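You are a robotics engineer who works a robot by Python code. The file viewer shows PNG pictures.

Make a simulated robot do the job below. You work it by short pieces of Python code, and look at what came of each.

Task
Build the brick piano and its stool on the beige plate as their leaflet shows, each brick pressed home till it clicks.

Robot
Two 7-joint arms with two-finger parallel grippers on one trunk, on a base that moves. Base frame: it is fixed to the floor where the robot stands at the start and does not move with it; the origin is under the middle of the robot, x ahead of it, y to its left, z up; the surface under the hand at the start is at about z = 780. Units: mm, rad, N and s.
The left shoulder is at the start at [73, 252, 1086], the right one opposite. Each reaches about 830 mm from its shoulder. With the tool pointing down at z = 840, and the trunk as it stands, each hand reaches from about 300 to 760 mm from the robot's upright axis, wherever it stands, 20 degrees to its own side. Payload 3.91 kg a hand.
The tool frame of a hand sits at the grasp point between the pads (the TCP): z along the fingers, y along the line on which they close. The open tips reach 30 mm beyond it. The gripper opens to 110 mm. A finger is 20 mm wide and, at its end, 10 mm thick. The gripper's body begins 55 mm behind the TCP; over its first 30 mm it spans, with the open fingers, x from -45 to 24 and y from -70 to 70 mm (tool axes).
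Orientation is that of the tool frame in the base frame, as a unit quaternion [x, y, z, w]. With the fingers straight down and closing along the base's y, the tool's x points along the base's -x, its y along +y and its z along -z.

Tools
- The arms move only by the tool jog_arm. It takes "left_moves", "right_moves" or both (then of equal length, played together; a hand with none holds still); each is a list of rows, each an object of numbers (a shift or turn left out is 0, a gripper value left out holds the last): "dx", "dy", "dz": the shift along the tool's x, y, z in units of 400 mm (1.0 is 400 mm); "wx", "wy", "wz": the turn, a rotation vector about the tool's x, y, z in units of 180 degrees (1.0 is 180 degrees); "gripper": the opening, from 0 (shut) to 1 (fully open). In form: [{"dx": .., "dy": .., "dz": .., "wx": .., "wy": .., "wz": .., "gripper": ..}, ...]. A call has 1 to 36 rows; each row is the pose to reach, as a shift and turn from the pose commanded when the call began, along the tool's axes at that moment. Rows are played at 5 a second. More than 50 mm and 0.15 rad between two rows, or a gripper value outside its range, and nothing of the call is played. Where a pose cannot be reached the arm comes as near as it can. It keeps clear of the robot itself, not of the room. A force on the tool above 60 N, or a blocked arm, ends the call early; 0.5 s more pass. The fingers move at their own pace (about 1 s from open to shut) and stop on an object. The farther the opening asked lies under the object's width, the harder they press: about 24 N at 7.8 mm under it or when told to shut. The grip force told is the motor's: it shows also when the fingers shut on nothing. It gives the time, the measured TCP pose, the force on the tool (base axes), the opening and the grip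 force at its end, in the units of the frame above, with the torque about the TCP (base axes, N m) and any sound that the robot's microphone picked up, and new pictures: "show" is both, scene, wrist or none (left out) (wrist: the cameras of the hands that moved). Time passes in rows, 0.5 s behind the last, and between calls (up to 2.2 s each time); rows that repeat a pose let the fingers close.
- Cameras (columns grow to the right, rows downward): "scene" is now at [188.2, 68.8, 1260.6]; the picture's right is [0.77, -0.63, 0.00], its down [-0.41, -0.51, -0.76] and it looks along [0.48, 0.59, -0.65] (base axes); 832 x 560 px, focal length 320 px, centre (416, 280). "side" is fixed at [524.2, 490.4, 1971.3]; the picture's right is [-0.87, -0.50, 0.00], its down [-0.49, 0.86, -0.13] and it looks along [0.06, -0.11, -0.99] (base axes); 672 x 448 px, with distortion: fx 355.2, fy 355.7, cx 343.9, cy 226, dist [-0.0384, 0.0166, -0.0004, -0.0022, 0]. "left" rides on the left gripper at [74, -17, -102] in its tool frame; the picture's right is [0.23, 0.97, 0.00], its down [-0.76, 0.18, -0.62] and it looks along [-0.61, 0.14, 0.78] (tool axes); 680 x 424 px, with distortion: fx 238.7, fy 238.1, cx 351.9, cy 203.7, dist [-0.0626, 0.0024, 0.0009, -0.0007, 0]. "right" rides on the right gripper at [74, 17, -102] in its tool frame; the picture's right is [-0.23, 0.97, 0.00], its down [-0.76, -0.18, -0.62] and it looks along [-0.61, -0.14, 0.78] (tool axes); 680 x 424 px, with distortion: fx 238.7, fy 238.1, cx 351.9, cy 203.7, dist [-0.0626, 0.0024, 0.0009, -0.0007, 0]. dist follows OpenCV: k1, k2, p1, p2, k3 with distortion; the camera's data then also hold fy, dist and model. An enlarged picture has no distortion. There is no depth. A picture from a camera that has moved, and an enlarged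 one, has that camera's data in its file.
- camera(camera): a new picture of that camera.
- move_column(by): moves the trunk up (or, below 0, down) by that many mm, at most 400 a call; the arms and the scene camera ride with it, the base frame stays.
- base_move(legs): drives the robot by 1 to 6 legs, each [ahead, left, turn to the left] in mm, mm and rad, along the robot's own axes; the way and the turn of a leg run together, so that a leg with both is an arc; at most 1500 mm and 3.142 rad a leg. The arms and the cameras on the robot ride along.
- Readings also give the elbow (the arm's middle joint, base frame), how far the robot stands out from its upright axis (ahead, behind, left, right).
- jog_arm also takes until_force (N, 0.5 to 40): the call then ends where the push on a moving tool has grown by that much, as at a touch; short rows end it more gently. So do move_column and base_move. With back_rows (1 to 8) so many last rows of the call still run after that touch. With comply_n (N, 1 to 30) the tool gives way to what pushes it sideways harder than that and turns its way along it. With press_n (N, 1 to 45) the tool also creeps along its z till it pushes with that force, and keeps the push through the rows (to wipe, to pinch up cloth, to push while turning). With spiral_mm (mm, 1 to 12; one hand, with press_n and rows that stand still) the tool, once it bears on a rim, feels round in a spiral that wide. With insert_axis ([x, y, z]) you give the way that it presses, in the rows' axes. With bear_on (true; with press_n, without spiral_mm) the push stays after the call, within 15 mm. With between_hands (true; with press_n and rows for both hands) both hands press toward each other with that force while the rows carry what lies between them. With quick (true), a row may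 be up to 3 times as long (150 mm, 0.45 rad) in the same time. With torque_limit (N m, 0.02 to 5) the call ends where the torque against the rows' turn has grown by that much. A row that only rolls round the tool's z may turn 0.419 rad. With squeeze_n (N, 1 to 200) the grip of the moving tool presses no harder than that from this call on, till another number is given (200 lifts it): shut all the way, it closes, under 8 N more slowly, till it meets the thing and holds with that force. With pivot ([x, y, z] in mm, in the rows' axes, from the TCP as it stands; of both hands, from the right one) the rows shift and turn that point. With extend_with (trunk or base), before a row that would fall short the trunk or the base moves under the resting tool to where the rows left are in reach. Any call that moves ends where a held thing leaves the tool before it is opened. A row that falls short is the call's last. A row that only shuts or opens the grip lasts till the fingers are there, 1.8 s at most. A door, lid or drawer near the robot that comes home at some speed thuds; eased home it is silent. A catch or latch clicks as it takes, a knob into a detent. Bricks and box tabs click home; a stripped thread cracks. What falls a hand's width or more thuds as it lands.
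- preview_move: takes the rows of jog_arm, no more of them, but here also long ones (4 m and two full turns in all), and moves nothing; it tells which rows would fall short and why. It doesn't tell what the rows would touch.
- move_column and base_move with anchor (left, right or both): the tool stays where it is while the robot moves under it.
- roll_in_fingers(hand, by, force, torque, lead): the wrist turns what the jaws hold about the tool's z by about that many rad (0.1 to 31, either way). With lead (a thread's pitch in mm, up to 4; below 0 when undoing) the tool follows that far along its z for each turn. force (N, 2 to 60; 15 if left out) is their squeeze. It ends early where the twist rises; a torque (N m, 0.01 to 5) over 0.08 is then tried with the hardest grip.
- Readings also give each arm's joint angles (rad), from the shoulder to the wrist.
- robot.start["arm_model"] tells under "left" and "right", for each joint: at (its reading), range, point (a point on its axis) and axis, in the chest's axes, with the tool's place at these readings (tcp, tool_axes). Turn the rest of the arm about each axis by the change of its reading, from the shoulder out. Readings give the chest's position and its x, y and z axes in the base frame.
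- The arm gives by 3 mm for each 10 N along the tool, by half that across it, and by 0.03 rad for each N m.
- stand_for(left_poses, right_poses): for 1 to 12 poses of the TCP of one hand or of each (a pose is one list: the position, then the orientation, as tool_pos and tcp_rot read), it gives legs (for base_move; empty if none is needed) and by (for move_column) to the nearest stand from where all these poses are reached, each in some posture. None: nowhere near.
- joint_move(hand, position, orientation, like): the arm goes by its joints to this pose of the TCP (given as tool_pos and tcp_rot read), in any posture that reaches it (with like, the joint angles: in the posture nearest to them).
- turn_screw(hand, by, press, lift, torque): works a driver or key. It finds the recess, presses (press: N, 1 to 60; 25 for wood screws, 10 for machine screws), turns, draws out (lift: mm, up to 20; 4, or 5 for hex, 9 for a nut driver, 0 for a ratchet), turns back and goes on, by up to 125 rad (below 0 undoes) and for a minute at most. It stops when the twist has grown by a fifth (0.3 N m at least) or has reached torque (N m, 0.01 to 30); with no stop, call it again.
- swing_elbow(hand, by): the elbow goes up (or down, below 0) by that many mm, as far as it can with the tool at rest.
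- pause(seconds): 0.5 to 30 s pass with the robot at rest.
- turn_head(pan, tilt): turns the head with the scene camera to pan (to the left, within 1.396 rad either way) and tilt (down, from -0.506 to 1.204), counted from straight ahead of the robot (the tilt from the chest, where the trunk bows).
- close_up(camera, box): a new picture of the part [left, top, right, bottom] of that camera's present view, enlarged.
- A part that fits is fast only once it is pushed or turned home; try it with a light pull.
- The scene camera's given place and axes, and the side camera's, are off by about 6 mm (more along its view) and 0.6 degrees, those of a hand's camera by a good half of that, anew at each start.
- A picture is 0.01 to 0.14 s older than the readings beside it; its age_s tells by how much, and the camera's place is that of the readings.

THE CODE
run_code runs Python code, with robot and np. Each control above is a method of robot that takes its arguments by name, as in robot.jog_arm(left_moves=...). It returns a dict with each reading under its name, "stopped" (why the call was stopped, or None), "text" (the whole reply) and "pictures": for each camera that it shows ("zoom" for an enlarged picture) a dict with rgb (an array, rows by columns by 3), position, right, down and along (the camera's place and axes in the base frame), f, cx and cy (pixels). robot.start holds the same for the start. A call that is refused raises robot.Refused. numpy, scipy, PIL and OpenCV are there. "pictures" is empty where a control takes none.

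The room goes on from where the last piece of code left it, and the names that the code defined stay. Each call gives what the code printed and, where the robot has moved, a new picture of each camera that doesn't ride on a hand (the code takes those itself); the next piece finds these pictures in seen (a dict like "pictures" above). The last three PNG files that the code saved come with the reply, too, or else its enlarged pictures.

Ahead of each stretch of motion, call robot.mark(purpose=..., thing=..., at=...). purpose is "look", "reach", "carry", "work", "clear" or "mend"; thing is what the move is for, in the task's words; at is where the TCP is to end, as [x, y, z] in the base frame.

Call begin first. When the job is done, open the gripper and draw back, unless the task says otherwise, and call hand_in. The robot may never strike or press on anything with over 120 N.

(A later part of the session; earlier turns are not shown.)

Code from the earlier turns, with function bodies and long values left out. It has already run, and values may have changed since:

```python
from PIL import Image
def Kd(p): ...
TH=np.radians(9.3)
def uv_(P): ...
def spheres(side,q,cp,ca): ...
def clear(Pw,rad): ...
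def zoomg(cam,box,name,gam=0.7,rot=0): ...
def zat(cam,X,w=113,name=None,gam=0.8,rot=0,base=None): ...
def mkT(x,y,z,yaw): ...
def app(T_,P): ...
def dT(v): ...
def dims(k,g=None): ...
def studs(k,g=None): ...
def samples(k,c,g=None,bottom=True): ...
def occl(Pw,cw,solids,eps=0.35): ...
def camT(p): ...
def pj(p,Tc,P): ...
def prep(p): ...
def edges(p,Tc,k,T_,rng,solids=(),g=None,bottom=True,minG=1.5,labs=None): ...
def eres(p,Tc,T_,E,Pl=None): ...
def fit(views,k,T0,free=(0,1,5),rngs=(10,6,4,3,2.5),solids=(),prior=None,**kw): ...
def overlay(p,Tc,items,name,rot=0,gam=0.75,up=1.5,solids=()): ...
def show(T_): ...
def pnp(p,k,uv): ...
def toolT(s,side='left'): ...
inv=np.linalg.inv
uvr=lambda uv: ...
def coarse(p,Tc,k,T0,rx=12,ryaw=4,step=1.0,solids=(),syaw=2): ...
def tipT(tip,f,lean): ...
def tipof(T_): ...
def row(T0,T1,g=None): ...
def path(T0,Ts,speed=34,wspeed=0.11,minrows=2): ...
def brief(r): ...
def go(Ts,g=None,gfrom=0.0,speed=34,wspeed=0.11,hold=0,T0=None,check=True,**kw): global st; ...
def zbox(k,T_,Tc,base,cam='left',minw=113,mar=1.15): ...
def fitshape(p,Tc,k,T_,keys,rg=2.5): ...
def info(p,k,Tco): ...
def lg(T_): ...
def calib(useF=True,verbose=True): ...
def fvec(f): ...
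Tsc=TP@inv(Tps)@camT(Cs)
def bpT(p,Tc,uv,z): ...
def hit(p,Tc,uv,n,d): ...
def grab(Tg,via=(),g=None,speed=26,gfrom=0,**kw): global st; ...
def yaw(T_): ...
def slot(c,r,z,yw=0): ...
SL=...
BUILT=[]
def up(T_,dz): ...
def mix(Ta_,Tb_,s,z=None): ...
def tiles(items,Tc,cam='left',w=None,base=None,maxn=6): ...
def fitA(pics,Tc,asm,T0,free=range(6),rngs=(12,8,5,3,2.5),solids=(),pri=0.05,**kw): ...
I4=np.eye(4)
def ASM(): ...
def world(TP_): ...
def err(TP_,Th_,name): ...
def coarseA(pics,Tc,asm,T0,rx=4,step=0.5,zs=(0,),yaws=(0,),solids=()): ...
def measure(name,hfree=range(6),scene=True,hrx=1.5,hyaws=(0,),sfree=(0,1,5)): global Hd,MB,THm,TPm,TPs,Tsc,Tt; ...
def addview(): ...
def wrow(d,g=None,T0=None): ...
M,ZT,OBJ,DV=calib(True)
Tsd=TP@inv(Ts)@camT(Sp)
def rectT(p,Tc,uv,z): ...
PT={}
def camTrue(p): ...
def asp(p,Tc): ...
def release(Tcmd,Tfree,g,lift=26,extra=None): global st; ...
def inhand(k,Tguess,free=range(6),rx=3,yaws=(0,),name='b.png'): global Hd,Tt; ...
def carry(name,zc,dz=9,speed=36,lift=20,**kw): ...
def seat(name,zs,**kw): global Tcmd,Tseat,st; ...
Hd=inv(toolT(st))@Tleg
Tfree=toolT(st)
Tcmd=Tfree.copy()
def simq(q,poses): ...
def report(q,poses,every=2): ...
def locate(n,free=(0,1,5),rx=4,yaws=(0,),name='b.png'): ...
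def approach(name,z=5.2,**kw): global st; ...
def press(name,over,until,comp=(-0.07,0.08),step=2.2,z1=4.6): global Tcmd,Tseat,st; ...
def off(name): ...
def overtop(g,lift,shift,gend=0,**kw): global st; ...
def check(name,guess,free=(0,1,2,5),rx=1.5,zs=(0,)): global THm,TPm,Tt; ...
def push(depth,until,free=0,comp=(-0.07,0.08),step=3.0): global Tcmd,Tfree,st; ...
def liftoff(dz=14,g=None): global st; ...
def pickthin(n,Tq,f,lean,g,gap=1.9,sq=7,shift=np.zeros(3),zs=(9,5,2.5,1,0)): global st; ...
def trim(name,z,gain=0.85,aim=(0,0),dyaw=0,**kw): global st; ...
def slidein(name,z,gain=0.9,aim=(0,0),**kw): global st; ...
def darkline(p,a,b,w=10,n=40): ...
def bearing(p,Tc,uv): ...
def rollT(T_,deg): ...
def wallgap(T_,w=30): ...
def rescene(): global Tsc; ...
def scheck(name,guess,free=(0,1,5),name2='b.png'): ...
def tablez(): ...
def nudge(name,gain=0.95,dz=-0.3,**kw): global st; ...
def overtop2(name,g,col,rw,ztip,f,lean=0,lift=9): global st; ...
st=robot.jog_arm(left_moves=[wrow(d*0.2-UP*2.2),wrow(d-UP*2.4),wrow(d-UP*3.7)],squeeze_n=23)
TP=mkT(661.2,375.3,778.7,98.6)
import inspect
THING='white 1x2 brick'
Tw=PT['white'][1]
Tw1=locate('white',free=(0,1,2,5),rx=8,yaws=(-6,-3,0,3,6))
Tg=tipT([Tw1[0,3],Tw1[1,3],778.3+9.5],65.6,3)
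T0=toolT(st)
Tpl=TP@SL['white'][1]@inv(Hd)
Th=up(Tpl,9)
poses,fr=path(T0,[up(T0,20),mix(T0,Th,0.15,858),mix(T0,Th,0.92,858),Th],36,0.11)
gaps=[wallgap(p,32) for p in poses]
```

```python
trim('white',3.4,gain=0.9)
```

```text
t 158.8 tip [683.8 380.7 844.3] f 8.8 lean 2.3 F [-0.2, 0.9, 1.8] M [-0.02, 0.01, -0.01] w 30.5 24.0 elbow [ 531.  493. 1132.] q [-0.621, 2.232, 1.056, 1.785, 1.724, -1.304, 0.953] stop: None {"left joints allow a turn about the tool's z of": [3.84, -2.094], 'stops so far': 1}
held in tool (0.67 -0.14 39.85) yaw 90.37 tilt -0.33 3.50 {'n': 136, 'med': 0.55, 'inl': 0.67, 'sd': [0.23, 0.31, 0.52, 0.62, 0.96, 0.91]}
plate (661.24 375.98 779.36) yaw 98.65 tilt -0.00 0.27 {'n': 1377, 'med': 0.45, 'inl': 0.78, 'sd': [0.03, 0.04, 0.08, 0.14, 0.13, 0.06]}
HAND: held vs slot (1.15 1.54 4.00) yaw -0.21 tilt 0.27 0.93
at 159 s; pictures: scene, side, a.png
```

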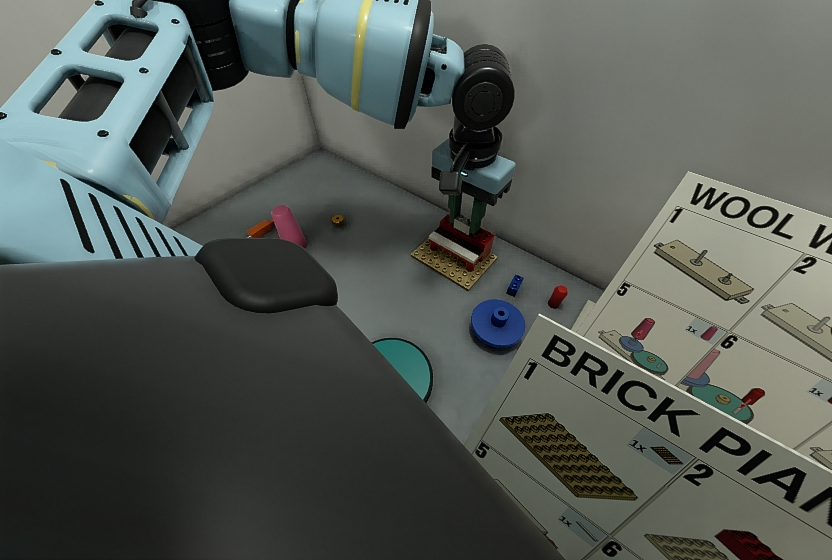

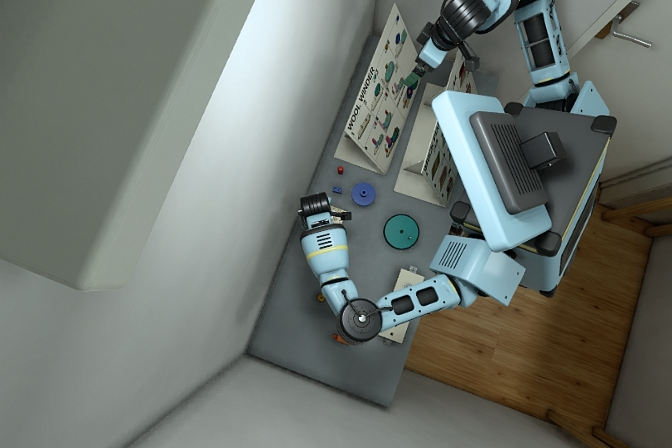

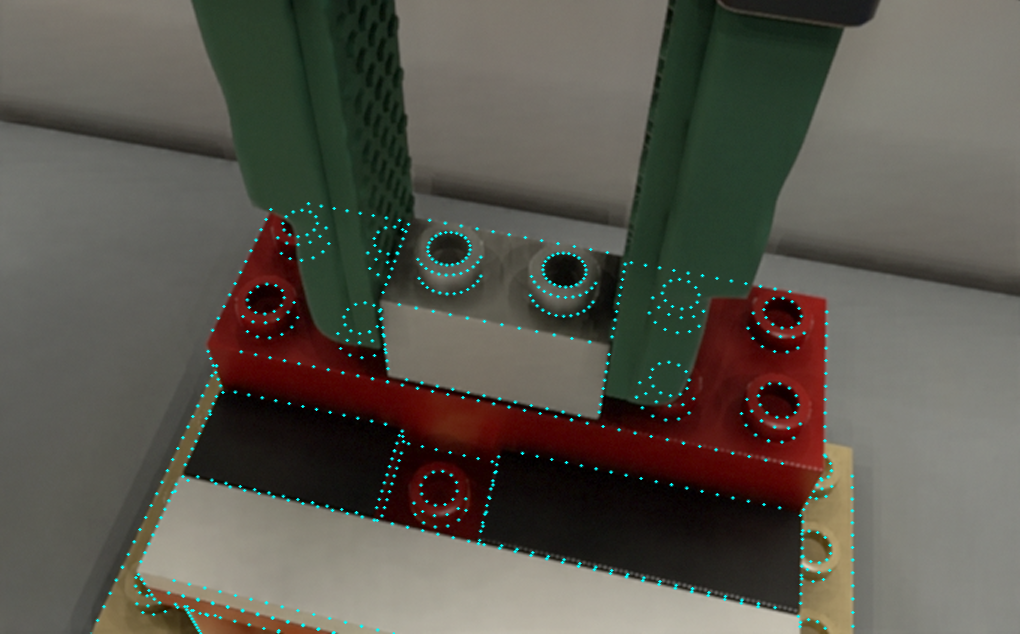

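```python
nudge('white',gain=0.95,dz=-0.3)
```

```text
t 159.3 tip [685.  378.3 842.4] f 8.8 lean 2.3 F [-0.5, 0.8, -0.6] M [0.0, 0.0, 0.0] w 30.5 23.5 elbow [ 531.  488. 1132.] q [-0.623, 2.239, 1.058, 1.778, 1.726, -1.304, 0.953] stop: None {"left joints allow a turn about the tool's z of": [3.84, -2.094], 'stops so far': 1}
held in tool (0.72 -0.15 39.73) yaw 90.38 tilt -0.32 3.43 {'n': 136, 'med': 0.49, 'inl': 0.69, 'sd': [0.2, 0.3, 0.51, 0.61, 0.81, 0.83]}
plate (660.74 375.05 777.55) yaw 98.64 tilt -0.05 0.18 {'n': 1375, 'med': 0.45, 'inl': 0.78, 'sd': [0.03, 0.03, 0.07, 0.13, 0.12, 0.06]}
HAND: held vs slot (-0.53 0.05 4.00) yaw -0.20 tilt 0.19 0.94
SCENE: held vs slot (-0.42 0.08 4.00) yaw -0.19 tilt 0.19 0.94 {'n': 119, 'med': 0.27, 'inl': 0.94, 'sd': [0.14, 0.13, 1.46]} plate moved (0.02 0.05 0.05) yaw 0.01 tilt -0.01 -0.01 0.17
at 159 s; pictures: scene, side, a.png, b.png
```

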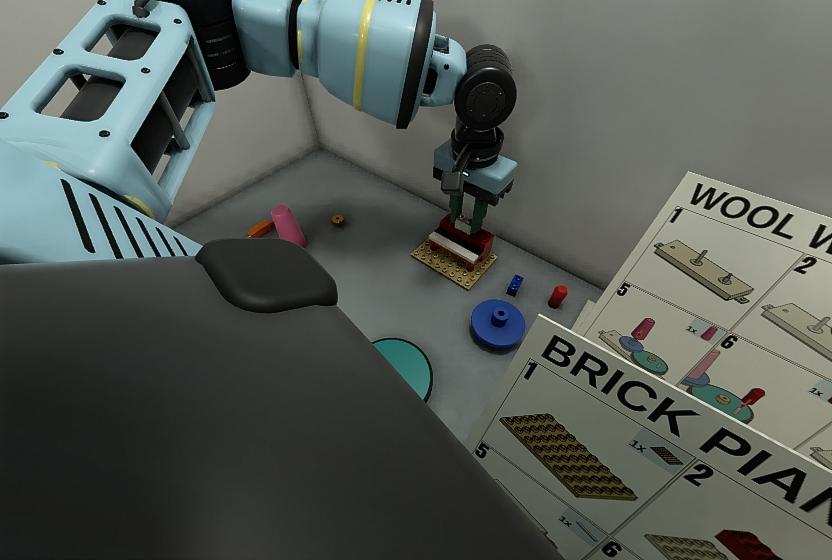

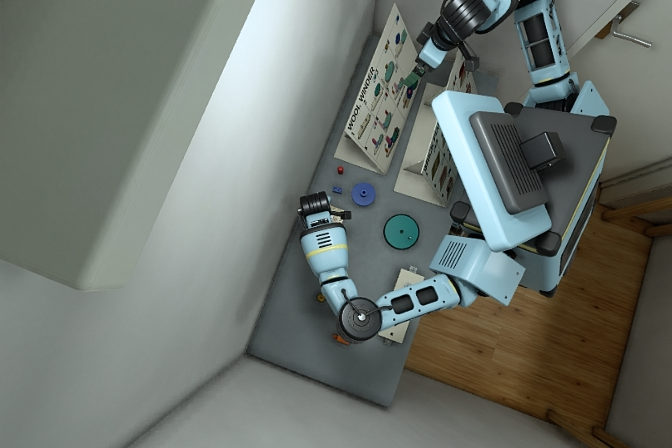

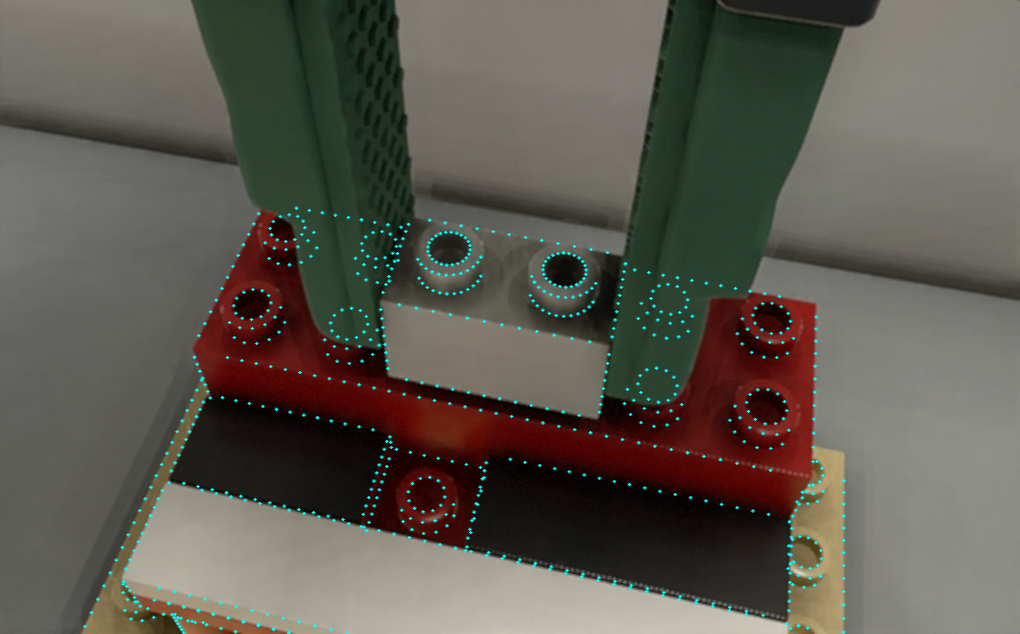

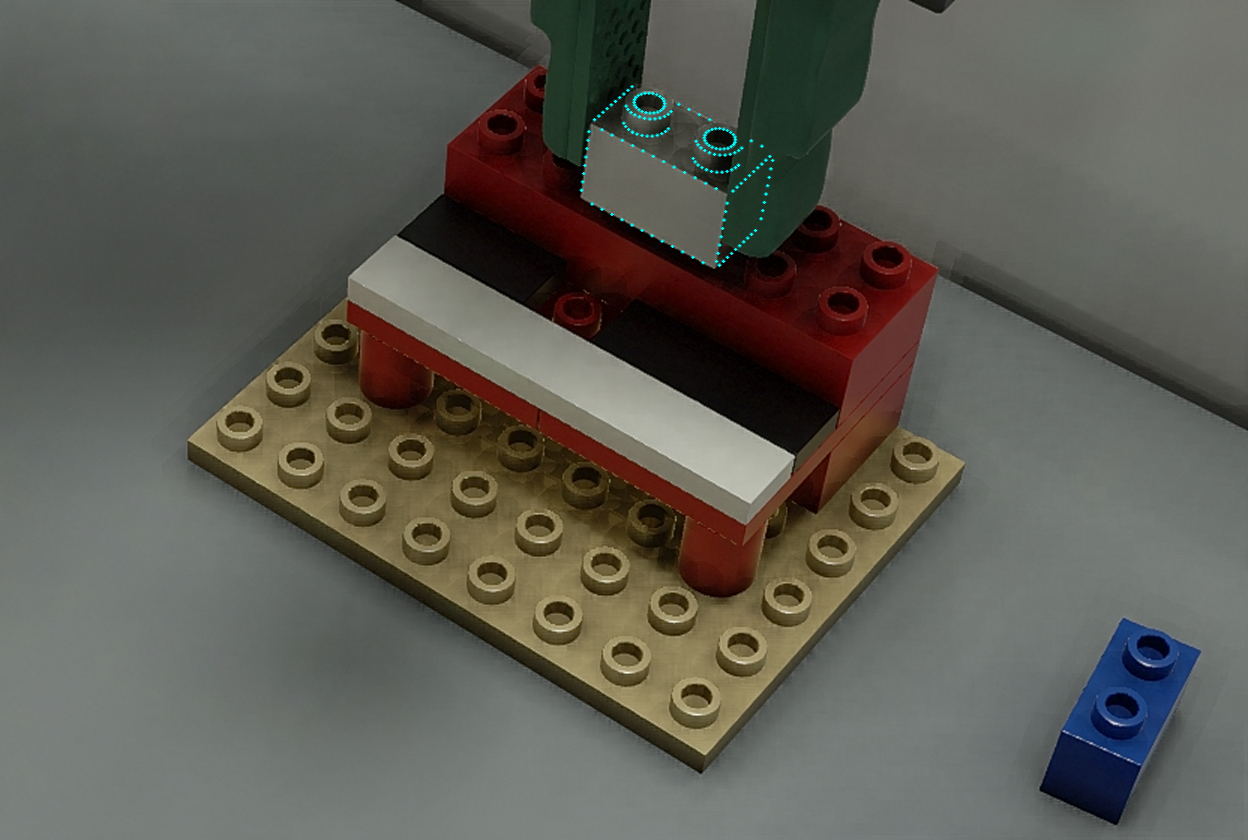

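```python
push(13,21)
measure('white')
```

```text
t 160.5 tip [685.9 379.4 839.2] f 8.8 lean 2.7 F [-2.1, -0.5, 18.9] M [0.02, 0.17, 0.0] w 30.5 23.1 elbow [ 528.  487. 1132.] q [-0.63, 2.239, 1.051, 1.777, 1.721, -1.29, 0.951] stop: None {"left joints allow a turn about the tool's z of": [3.84, -2.094], 'heard': 'click', 'stops so far': 1}
held in tool (0.74 -0.17 39.53) yaw 90.33 tilt -0.33 3.14 {'n': 134, 'med': 0.46, 'inl': 0.71, 'sd': [0.17, 0.26, 0.42, 0.54, 0.76, 0.8]}
plate (661.87 375.79 778.41) yaw 98.63 tilt -0.12 0.06 {'n': 1373, 'med': 0.46, 'inl': 0.77, 'sd': [0.03, 0.04, 0.07, 0.13, 0.11, 0.06]}
HAND: held vs slot (-0.09 0.08 0.10) yaw -0.13 tilt 0.29 0.43
SCENE: held vs slot (-0.07 0.13 0.10) yaw -0.26 tilt 0.29 0.43 {'n': 112, 'med': 0.33, 'inl': 0.92, 'sd': [0.15, 0.15, 1.61]} plate moved (-0.04 -1.13 -0.91) yaw -0.05 tilt 0.01 0.05 0.18
at 161 s; pictures: scene, side, a.png, b.png
```

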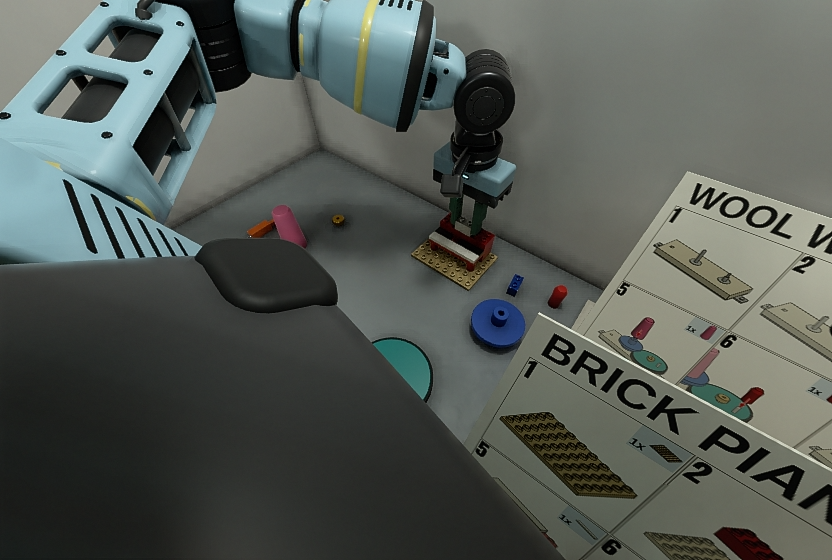

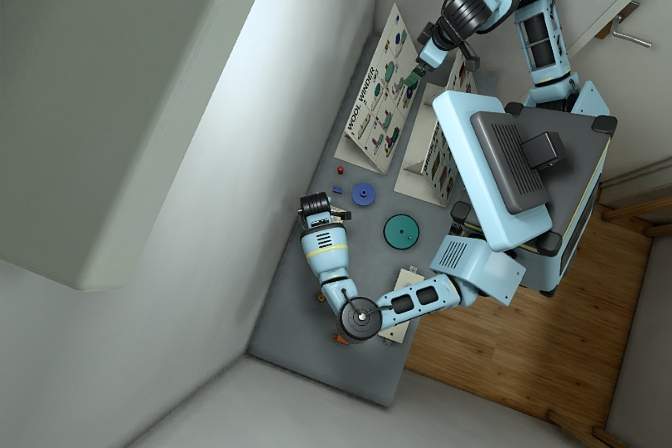

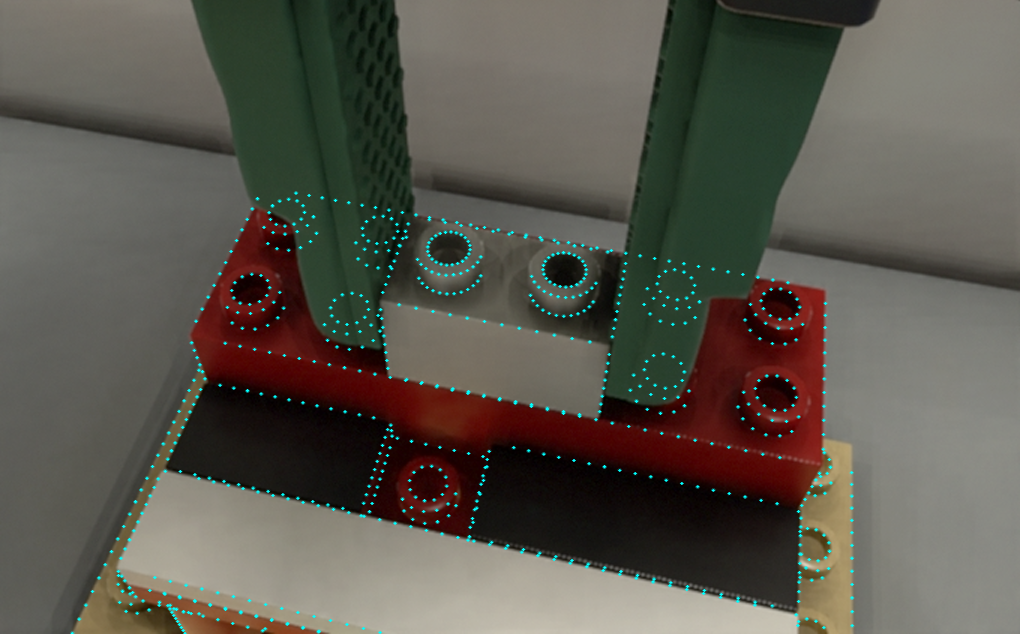

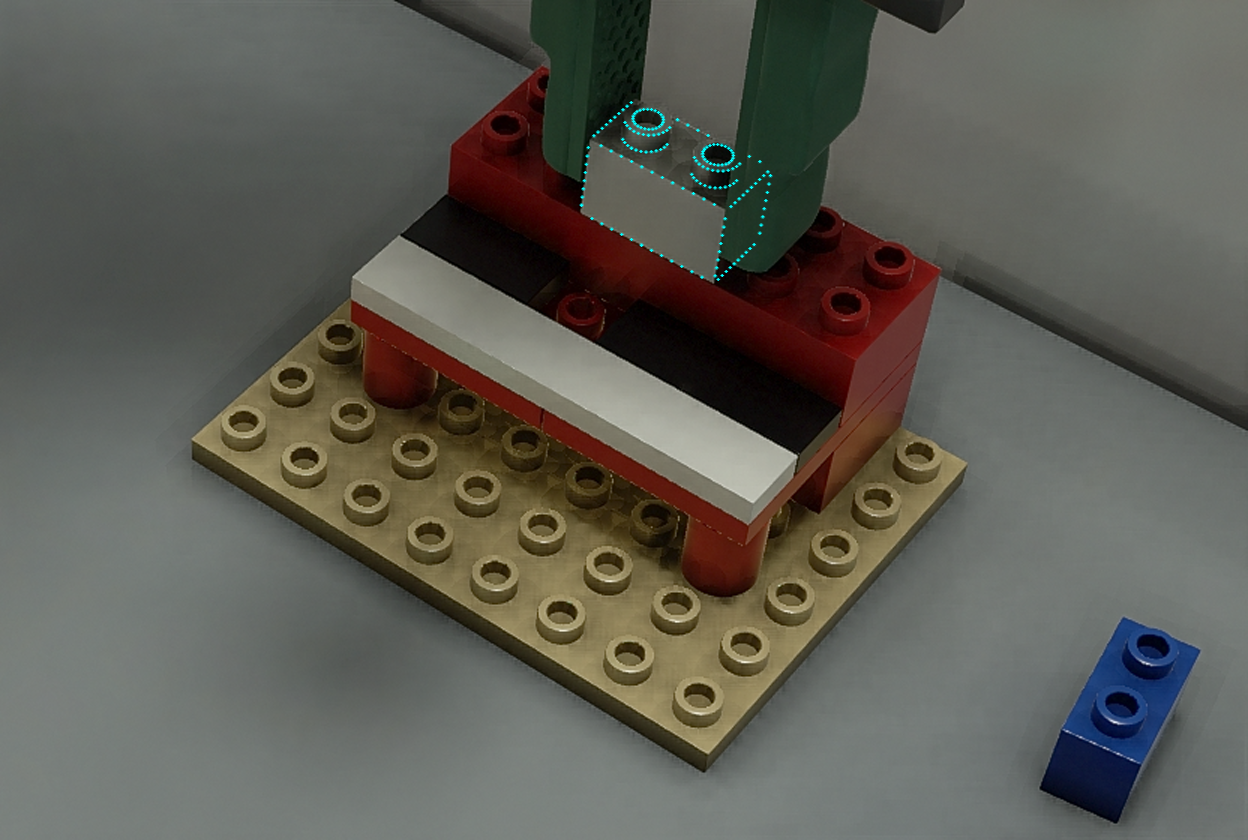

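```python
BUILT.append('white')
base=list(robot.camera(camera='left')['pictures'].values())[0]
pz=robot.close_up(camera='left',box=[270,120,450,260])['pictures']['zoom']
Tt=toolT(st); Tc=Tt@M
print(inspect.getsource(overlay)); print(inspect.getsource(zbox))
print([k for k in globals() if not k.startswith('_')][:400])
Image.fromarray(pz['rgb']).save('a.png')
ps=robot.close_up(camera='scene',box=[440,240,600,360])['pictures']['zoom']; Image.fromarray(ps['rgb']).save('b.png')
```

```text
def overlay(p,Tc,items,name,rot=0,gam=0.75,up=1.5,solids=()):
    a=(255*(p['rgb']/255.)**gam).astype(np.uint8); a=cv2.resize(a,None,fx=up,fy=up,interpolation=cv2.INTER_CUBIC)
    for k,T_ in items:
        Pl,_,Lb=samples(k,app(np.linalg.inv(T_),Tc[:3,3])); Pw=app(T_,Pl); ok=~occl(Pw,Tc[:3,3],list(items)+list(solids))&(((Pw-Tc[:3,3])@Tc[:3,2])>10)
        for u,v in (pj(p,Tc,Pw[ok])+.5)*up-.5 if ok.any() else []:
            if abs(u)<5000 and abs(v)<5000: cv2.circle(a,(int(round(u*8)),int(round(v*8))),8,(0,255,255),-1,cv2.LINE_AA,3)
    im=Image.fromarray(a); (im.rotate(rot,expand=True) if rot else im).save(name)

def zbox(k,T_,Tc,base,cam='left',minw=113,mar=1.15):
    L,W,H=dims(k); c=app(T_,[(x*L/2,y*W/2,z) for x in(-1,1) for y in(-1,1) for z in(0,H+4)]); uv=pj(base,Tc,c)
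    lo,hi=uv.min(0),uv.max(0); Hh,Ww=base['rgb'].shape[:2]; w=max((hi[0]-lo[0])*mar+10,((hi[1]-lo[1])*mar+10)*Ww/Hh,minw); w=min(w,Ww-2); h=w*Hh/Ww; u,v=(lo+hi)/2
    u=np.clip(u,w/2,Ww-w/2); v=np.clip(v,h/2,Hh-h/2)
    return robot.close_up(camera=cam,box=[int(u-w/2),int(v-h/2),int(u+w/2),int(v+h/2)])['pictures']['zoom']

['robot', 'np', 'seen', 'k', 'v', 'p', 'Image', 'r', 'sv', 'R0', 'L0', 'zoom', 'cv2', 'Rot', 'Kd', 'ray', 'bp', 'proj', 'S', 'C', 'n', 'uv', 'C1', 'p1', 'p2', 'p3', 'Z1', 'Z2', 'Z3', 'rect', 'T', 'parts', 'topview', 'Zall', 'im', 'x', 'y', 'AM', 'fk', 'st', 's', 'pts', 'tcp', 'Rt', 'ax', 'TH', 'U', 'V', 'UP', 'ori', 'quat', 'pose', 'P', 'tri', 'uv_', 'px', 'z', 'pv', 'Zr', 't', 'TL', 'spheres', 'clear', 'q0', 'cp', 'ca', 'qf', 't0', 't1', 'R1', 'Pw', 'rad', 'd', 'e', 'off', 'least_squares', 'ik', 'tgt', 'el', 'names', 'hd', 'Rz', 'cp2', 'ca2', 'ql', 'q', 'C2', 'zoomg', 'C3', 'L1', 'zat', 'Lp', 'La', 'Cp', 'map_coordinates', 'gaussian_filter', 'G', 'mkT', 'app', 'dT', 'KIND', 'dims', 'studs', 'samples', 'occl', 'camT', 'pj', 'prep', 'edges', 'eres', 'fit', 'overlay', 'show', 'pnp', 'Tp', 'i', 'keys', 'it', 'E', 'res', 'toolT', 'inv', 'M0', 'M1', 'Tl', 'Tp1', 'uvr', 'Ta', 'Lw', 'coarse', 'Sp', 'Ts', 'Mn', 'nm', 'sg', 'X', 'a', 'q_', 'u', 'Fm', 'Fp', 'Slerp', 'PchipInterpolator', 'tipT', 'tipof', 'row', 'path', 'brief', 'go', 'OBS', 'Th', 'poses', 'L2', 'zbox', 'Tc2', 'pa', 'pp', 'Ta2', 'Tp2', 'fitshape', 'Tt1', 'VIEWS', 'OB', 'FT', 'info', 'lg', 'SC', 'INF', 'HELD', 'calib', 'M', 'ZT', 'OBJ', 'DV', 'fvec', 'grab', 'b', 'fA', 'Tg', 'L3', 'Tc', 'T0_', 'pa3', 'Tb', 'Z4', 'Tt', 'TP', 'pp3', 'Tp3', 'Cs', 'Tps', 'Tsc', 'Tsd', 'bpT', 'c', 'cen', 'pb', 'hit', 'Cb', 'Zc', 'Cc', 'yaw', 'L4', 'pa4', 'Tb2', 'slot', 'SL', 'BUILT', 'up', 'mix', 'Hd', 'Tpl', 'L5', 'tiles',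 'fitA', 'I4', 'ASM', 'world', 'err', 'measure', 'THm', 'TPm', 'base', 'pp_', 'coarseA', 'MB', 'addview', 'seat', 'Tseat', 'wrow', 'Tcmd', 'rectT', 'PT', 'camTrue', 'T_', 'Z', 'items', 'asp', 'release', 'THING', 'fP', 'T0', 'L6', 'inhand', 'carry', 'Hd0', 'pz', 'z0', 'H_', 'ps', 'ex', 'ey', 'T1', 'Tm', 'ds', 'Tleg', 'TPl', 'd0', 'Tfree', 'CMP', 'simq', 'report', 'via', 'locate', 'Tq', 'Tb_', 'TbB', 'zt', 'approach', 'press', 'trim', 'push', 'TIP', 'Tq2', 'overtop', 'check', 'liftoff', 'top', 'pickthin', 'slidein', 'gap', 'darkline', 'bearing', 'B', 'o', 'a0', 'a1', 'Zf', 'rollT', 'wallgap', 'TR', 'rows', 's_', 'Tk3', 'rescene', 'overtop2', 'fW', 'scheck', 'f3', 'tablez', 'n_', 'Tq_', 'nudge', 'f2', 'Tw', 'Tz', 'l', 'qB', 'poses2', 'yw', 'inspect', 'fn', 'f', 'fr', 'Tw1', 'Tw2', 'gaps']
at 161 s; pictures: a.png, b.png
```

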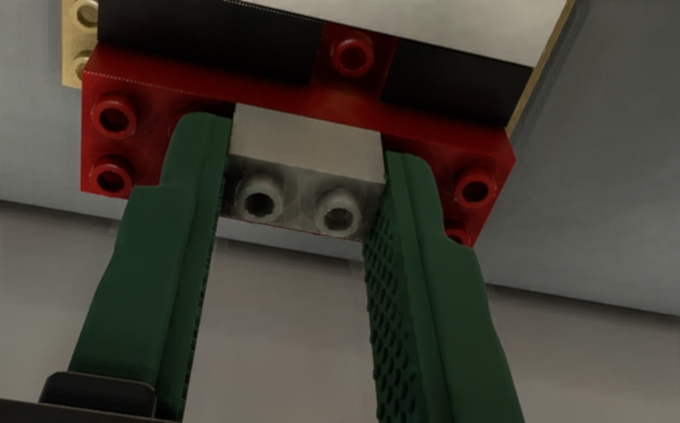

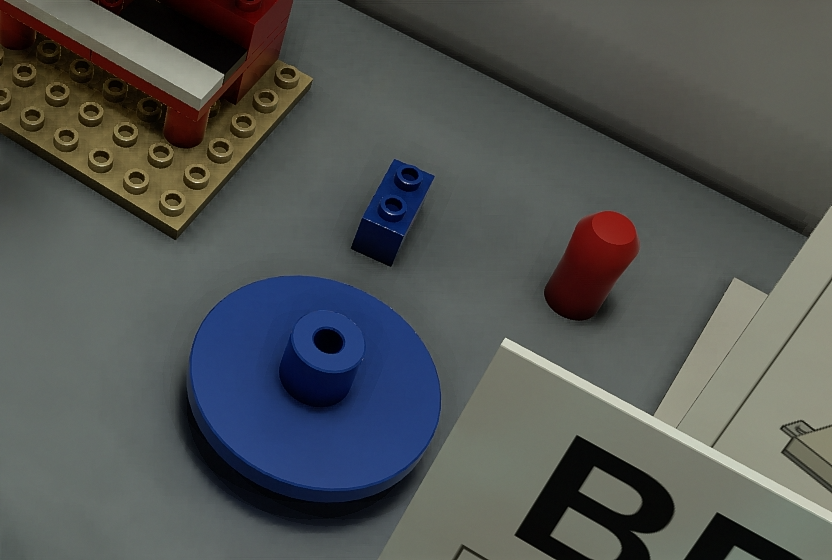

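```python
def rayT(p,Tc,uv):
    d=np.array([(uv[0]-p['cx'])/p['f'],(uv[1]-p['cy'])/p['f'],1.]); return Tc[:3,3],Tc[:3,:3]@d
Tcz=Tc@inv(camT(base))@camT(pz)
print(np.round(inv(Tc)@Tcz,3))
for nm,uv in [('L inner tip',(232,119)),('L outer tip',(183,116)),('L outer below step',(160,184)),('L step',(133,186)),('L step2',(115,245)),('L up',(70,370)),('R inner tip',(387,152)),('R outer tip',(428,162)),('R below step',(447,236)),('R step',(474,249)),('R up',(523,420))]:
    o_,d_=rayT(pz,inv(Tt)@Tcz,uv); s_=(10-o_[0])/d_[0]; print(nm,(o_+s_*d_).round(1))
rescene()
Tcs=Tsc@inv(camT(robot.close_up(camera='scene',box=[390,205,529,299])['pictures']['zoom']))@camT(ps)
for zz in (790,795,800):
    P_=[]
    for uv in [(300,276),(190,365),(440,395),(335,490),(390,305),(230,290),(230,440),(420,455)]:
        o_,d_=rayT(ps,Tcs,uv); P_.append(o_+(zz-o_[2])/d_[2]*d_)
    P_=np.array(P_); A_=np.c_[2*P_[:,:2],np.ones(len(P_))]; s_=np.linalg.lstsq(A_,(P_[:,:2]**2).sum(1),rcond=None)[0]; print(zz,s_[:2].round(1),np.sqrt(s_[2]+s_[0]**2+s_[1]**2).round(1))
o_,d_=rayT(ps,Tcs,(572,300)); print('cap',(o_+(778.6-o_[2])/d_[2]*d_).round(1))
pd=robot.close_up(camera='side',box=[305,155,417,230])['pictures']['zoom']; Image.fromarray(pd['rgb']).save('a.png')
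```

```text
[[ 1.  0.  0.  0.]
 [ 0.  1. -0.  0.]
 [ 0. -0.  1. -0.]
 [ 0.  0.  0.  1.]]
L inner tip [ 10.  -16.1  29.1]
L outer tip [ 10.  -25.4  26.4]
L outer below step [ 10.  -25.8   2.2]
L step [ 10.  -29.9   0.2]
L step2 [ 10.  -29.5 -15.4]
L up [ 10.  -29.6 -39.7]
R inner tip [10.  15.8 28.3]
R outer tip [10.  24.5 27.5]
R below step [10.  24.6  2.5]
R step [10.  29.2  0. ]
R up [ 10.   29.1 -37.1]
scene {'n': 1700, 'med': 0.19, 'inl': 0.94, 'sd': [0.12, 0.21, 0.24, 0.21, 0.15, 0.13]}
790 [609.7 232. ] 40.9
795 [606.6 230.8] 40.4
800 [603.5 229.6] 40.0
cap [708.1 193.7 778.6]
at 161 s; pictures: a.png
```

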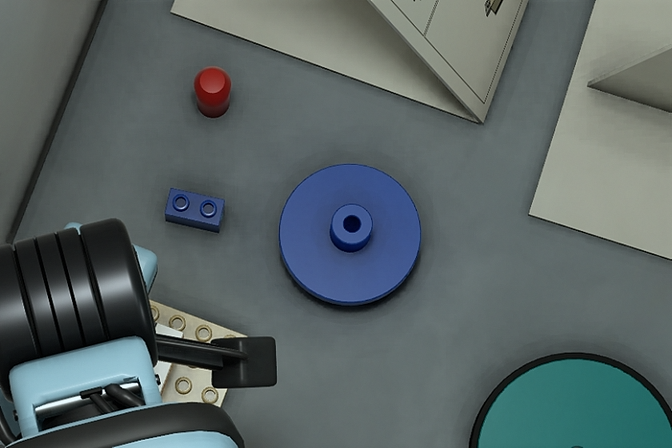

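```python
print(np.degrees(TH) if abs(TH)<3 else TH)
sS=robot.camera(camera='scene')['pictures']['scene']; sD=robot.camera(camera='side')['pictures']['side']
pd=robot.close_up(camera='side',box=[300,110,480,230])['pictures']['zoom']; Image.fromarray(pd['rgb']).save('a.png')
ps2=robot.close_up(camera='scene',box=[500,150,800,352])['pictures']['zoom']; Image.fromarray(ps2['rgb']).save('b.png')
```

```text
9.3
at 161 s; pictures: a.png, b.png
```

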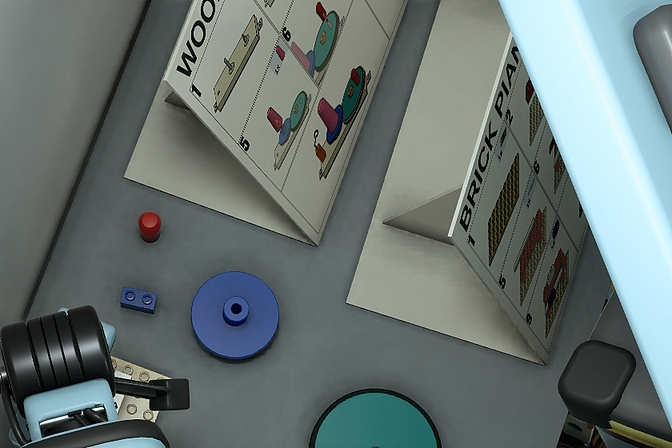

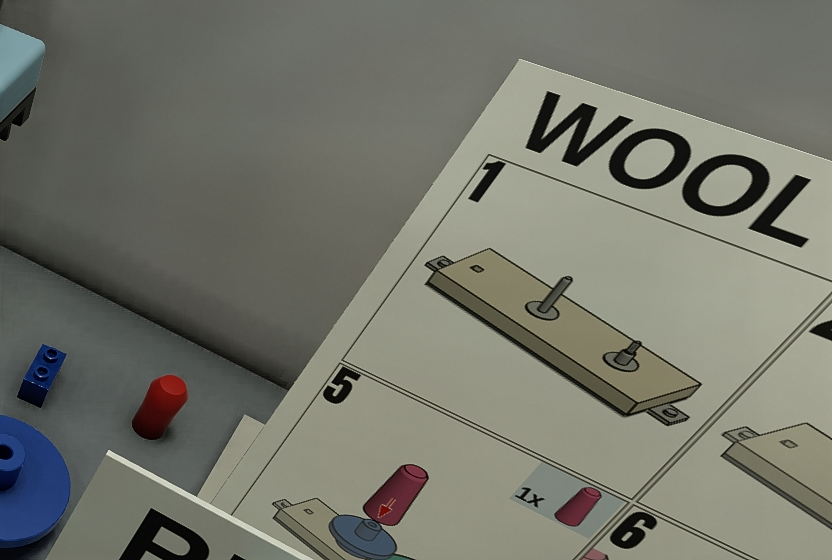

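```python
def tri2(rs):
    A_=np.zeros((3,3)); b_=np.zeros(3)
    for o_,d_ in rs:
        d_=d_/np.linalg.norm(d_); M_=np.eye(3)-np.outer(d_,d_); A_+=M_; b_+=M_@o_
    return np.linalg.solve(A_,b_)
cW=tri2([rayT(ps2,Tsc,(519,60)),rayT(pd,Tsd,(165,79))]); cB=tri2([rayT(ps2,Tsc,(108,452)),rayT(pd,Tsd,(450,236))])
def onz(p,Tc,uv,z): o_,d_=rayT(p,Tc,uv); return o_+(z-o_[2])/d_[2]*d_
fW_=onz(pd,Tsd,(317,246),780); fB_=onz(pd,Tsd,(546,364),780); bW=onz(pd,Tsd,(124,177),780)
print('wool top',uv_(cW).round(),'foot',uv_(fW_).round(),uv_(bW).round(),'piano top',uv_(cB).round(),'foot',uv_(fB_).round(),'blue',uv_(onz(pd,Tsd,(139,297),797.8)).round())
EDG=np.array([a_*(1-s_)+b_*s_ for a_,b_ in [(cW,fW_),(cB,fB_)] for s_ in np.linspace(0,1,30)])
Tb=PT['blue'][1]; q=np.array(st['left_joint angles']); cp,ca=st['chest position'],st['chest axes']
for f,l in [(16.6,0),(-73.4,0),(-73.4,6),(-73.4,9)]:
    Tg=tipT([Tb[0,3],Tb[1,3],778.6+9.5],f,l); Th=up(Tg,22); T0=up(toolT(st),26)
    poses,fr=path(T0,[mix(T0,Th,0.45,866),mix(T0,Th,0.95,838),Th,Tg],36,0.11)
    out=simq(q,poses); best=1e9
    for q_,e in out:
        Pw,rad,tcp,Rt=spheres('left',q_,cp,ca); dd=(np.linalg.norm(Pw[:,None]-EDG[None],axis=2).min(1)-rad); best=min(best,dd.min())
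    print(f,l,len(poses),'leaflet gap',round(best,1),dd.round(),'wall',min(wallgap(p,44)[0] for p in poses),out[-1][0].round(2),out[-1][1])
```

```text
wool top [ 733.   34. 1043.] foot [581.  34. 780.] [773.  34. 780.] piano top [ 497.   75. 1045.] foot [345.  67. 780.] blue [718. 141. 798.]
16.6 0 7 leaflet gap 39.7 [212. 211. 234. 266. 222. 181. 108.  40.  62. 129.  61.  92.  54. 182. 112.] wall 34.1 [-0.76  2.55  1.07  1.71  1.74 -1.19  1.33] 0.00011229687837776204
-73.4 0 17 leaflet gap 39.6 [212. 213. 236. 268. 225. 183. 109.  40.  62. 107.  57.  78. 153. 184. 102.] wall 32.9 [-0.82  2.53  1.15  1.71  1.69 -1.24 -0.24] 0.00010722398126947404
-73.4 6 17 leaflet gap 62.4 [216. 223. 251. 286. 241. 198. 131.  62.  78. 114.  67.  87. 166. 185. 102.] wall 33.3 [-0.83  2.46  1.16  1.75  1.69 -1.16 -0.26] 0.00011471475166830648
-73.4 9 17 leaflet gap 70.6 [218. 228. 258. 294. 250. 206. 142.  74.  87. 118.  73.  92. 173. 185. 103.] wall 33.5 [-0.84  2.43  1.17  1.77  1.69 -1.11 -0.28] 0.00011818040554744358
at 161 s; pictures: none, as the robot has not moved
```

```python
release(Tcmd,up(Tfree,-2.5),44,lift=25)
check('white',I4)
THING='blue 1x2 brick (stool)'
Tg=tipT([Tb[0,3],Tb[1,3],778.6+9.5],-73.4,4); Th=up(Tg,22); T0=toolT(st)
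robot.mark(purpose='reach',thing=THING,at=Tg[:3,3].tolist())
go([mix(T0,Th,0.45,866),mix(T0,Th,0.95,836),Th],g=46,speed=36,wspeed=0.125)
Tb1=locate('blue',free=(0,1,2,5),rx=6,yaws=(-4,-2,0,2,4))
```

```text
t 162.1 tip [684.4 378.9 865.1] f 8.8 lean 2.4 F [0.1, 0.2, 0.0] M [-0.02, 0.03, 0.0] w 43.7 0.0 elbow [ 528.  489. 1143.] q [-0.578, 2.244, 1.059, 1.772, 1.763, -1.342, 0.942] stop: None {"left joints allow a turn about the tool's z of": [3.84, -2.094], 'stops so far': 1}
plate (659.74 376.06 778.52) yaw 98.64 tilt -0.11 0.07 0.46 | HAND part vs slot (-0.14 0.47 1.04) yaw 0.03 tilt 0.00 -0.00 {'n': 157, 'med': 0.4, 'inl': 0.78, 'sd': [0.07, 0.24, 0.4, 0.51]}
tip in plate (col,row,z) [ 3.55  0.96 85.34]
t 165.6 tip [686.3 256.6 810.8] f -73.3 lean 4.0 F [0.0, 0.1, -0.9] M [0.0, 0.01, -0.02] w 45.6 0.0 elbow [ 581.  415. 1117.] q [-0.773, 2.478, 1.157, 1.749, 1.726, -1.21, -0.26] stop: None {"left joints allow a turn about the tool's z of": [2.618, -3.316], 'stops so far': 1}
blue was (685.57 255.88 778.86) yaw 16.60 tilt 0.00 0.00 
 now (684.13 257.70 777.83) yaw 16.56 tilt 0.00 0.00 {'n': 159, 'med': 0.42, 'inl': 0.72, 'sd': [0.06, 0.24, 0.4, 0.54]}
at 166 s; pictures: scene, side, a.png, b.png
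```

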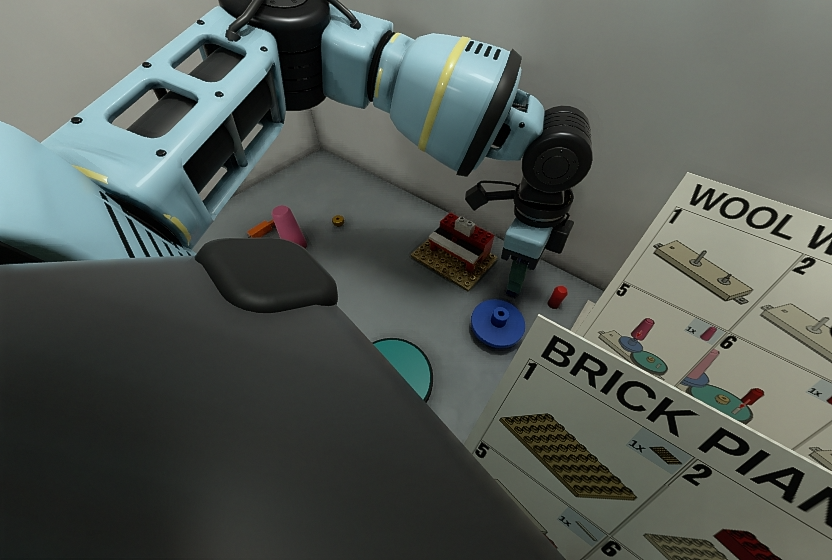

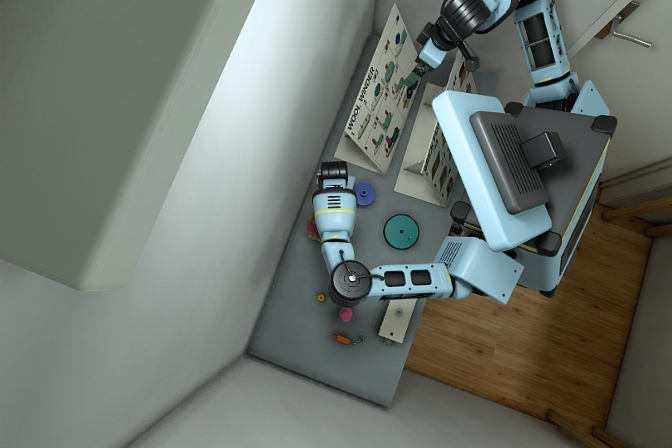

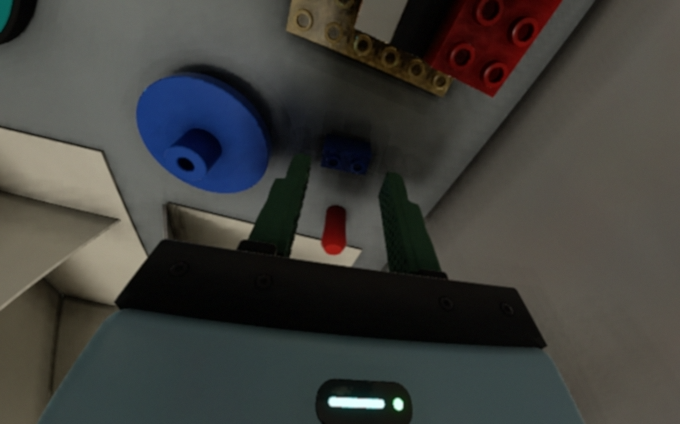

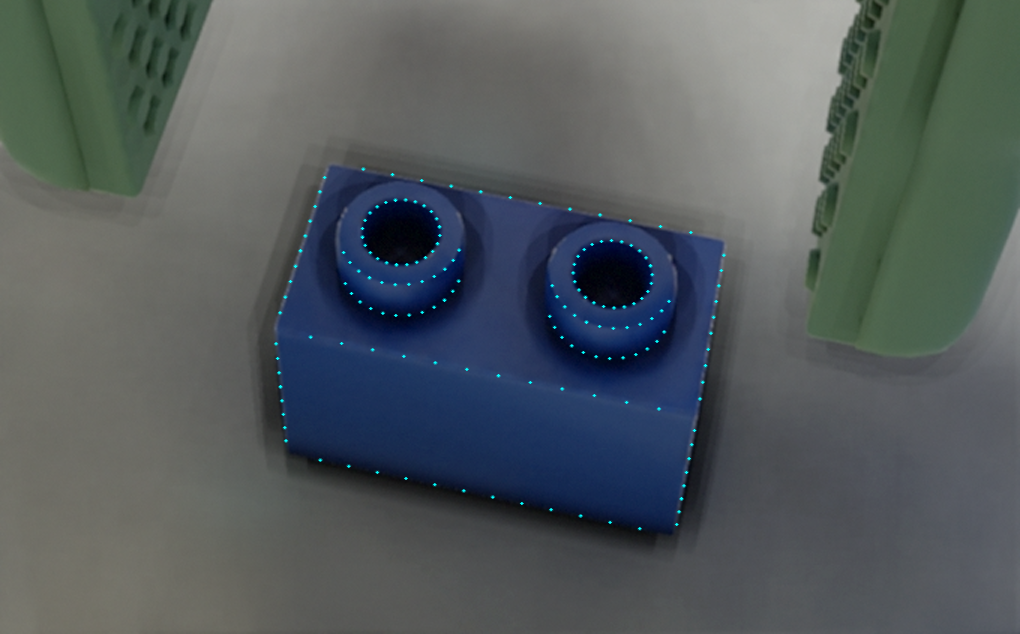

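```python
BUILT.remove('white'); rescene(); scheck('white',I4,free=(0,1,2,5),name2='c.png'); scheck('white',I4,free=(2,),name2='c.png'); BUILT.append('white')
pz=robot.close_up(camera='scene',box=[420,205,510,266])['pictures']['zoom']; Image.fromarray(pz['rgb']).resize((1248,840),Image.LANCZOS).save('a.png')
Tg=tipT([Tb1[0,3],Tb1[1,3],778.2+9.5],-73.4,4)
robot.mark(purpose='reach',thing=THING,at=Tg[:3,3].tolist())
grab(Tg,speed=14,squeeze_n=12)
Tb2_=inhand('b12',Tb1,rx=2)
for flip in (0,180):
    Tpl=TP@SL['blue'][1]@mkT(0,0,0,flip)@inv(Hd); print(flip,'place',tipof(Tpl).round(1),np.degrees(np.arctan2(-Tpl[0,1],Tpl[1,1])).round(1),wallgap(Tpl,46))
```

```text
scene {'n': 1716, 'med': 0.24, 'inl': 0.93, 'sd': [0.14, 0.23, 0.26, 0.23, 0.16, 0.14]}
SCENE part vs slot (-0.35 0.61 0.81) yaw -0.09 tilt 0.00 0.00 {'n': 180, 'med': 0.14, 'inl': 1.0, 'sd': [1.0, 1.85, 1.88, 0.98]} 0.22
SCENE part vs slot (0.00 -0.00 0.19) yaw 0.00 tilt 0.00 -0.00 {'n': 181, 'med': 0.15, 'inl': 0.99, 'sd': [0.09]} 0.23
t 167.7 tip [684.2 255.7 787.9] f -73.2 lean 4.2 F [-0.7, -1.2, -1.4] M [0.02, 0.0, -0.02] w 30.8 10.5 elbow [ 582.  422. 1105.] q [-0.808, 2.482, 1.133, 1.745, 1.7, -1.166, -0.257] stop: None {"left joints allow a turn about the tool's z of": [2.618, -3.316], 'stops so far': 1}
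part (684.34 255.40 777.75) yaw 17.00 tilt -0.48 -2.61 {'n': 122, 'med': 0.79, 'inl': 0.58, 'sd': [0.26, 0.4, 0.75, 0.8, 1.24, 1.09]} 
 in tool (0.42 0.07 40.13) yaw 89.81 tilt 0.70 1.54
0 place [621.8 369.4 795.2] 8.4 (np.float64(94.0), np.float64(432.8))
180 place [621.5 369.2 795.2] -171.6 (np.float64(38.3), np.float64(438.3))
at 168 s; pictures: scene, side, c.png, a.png, b.png
```

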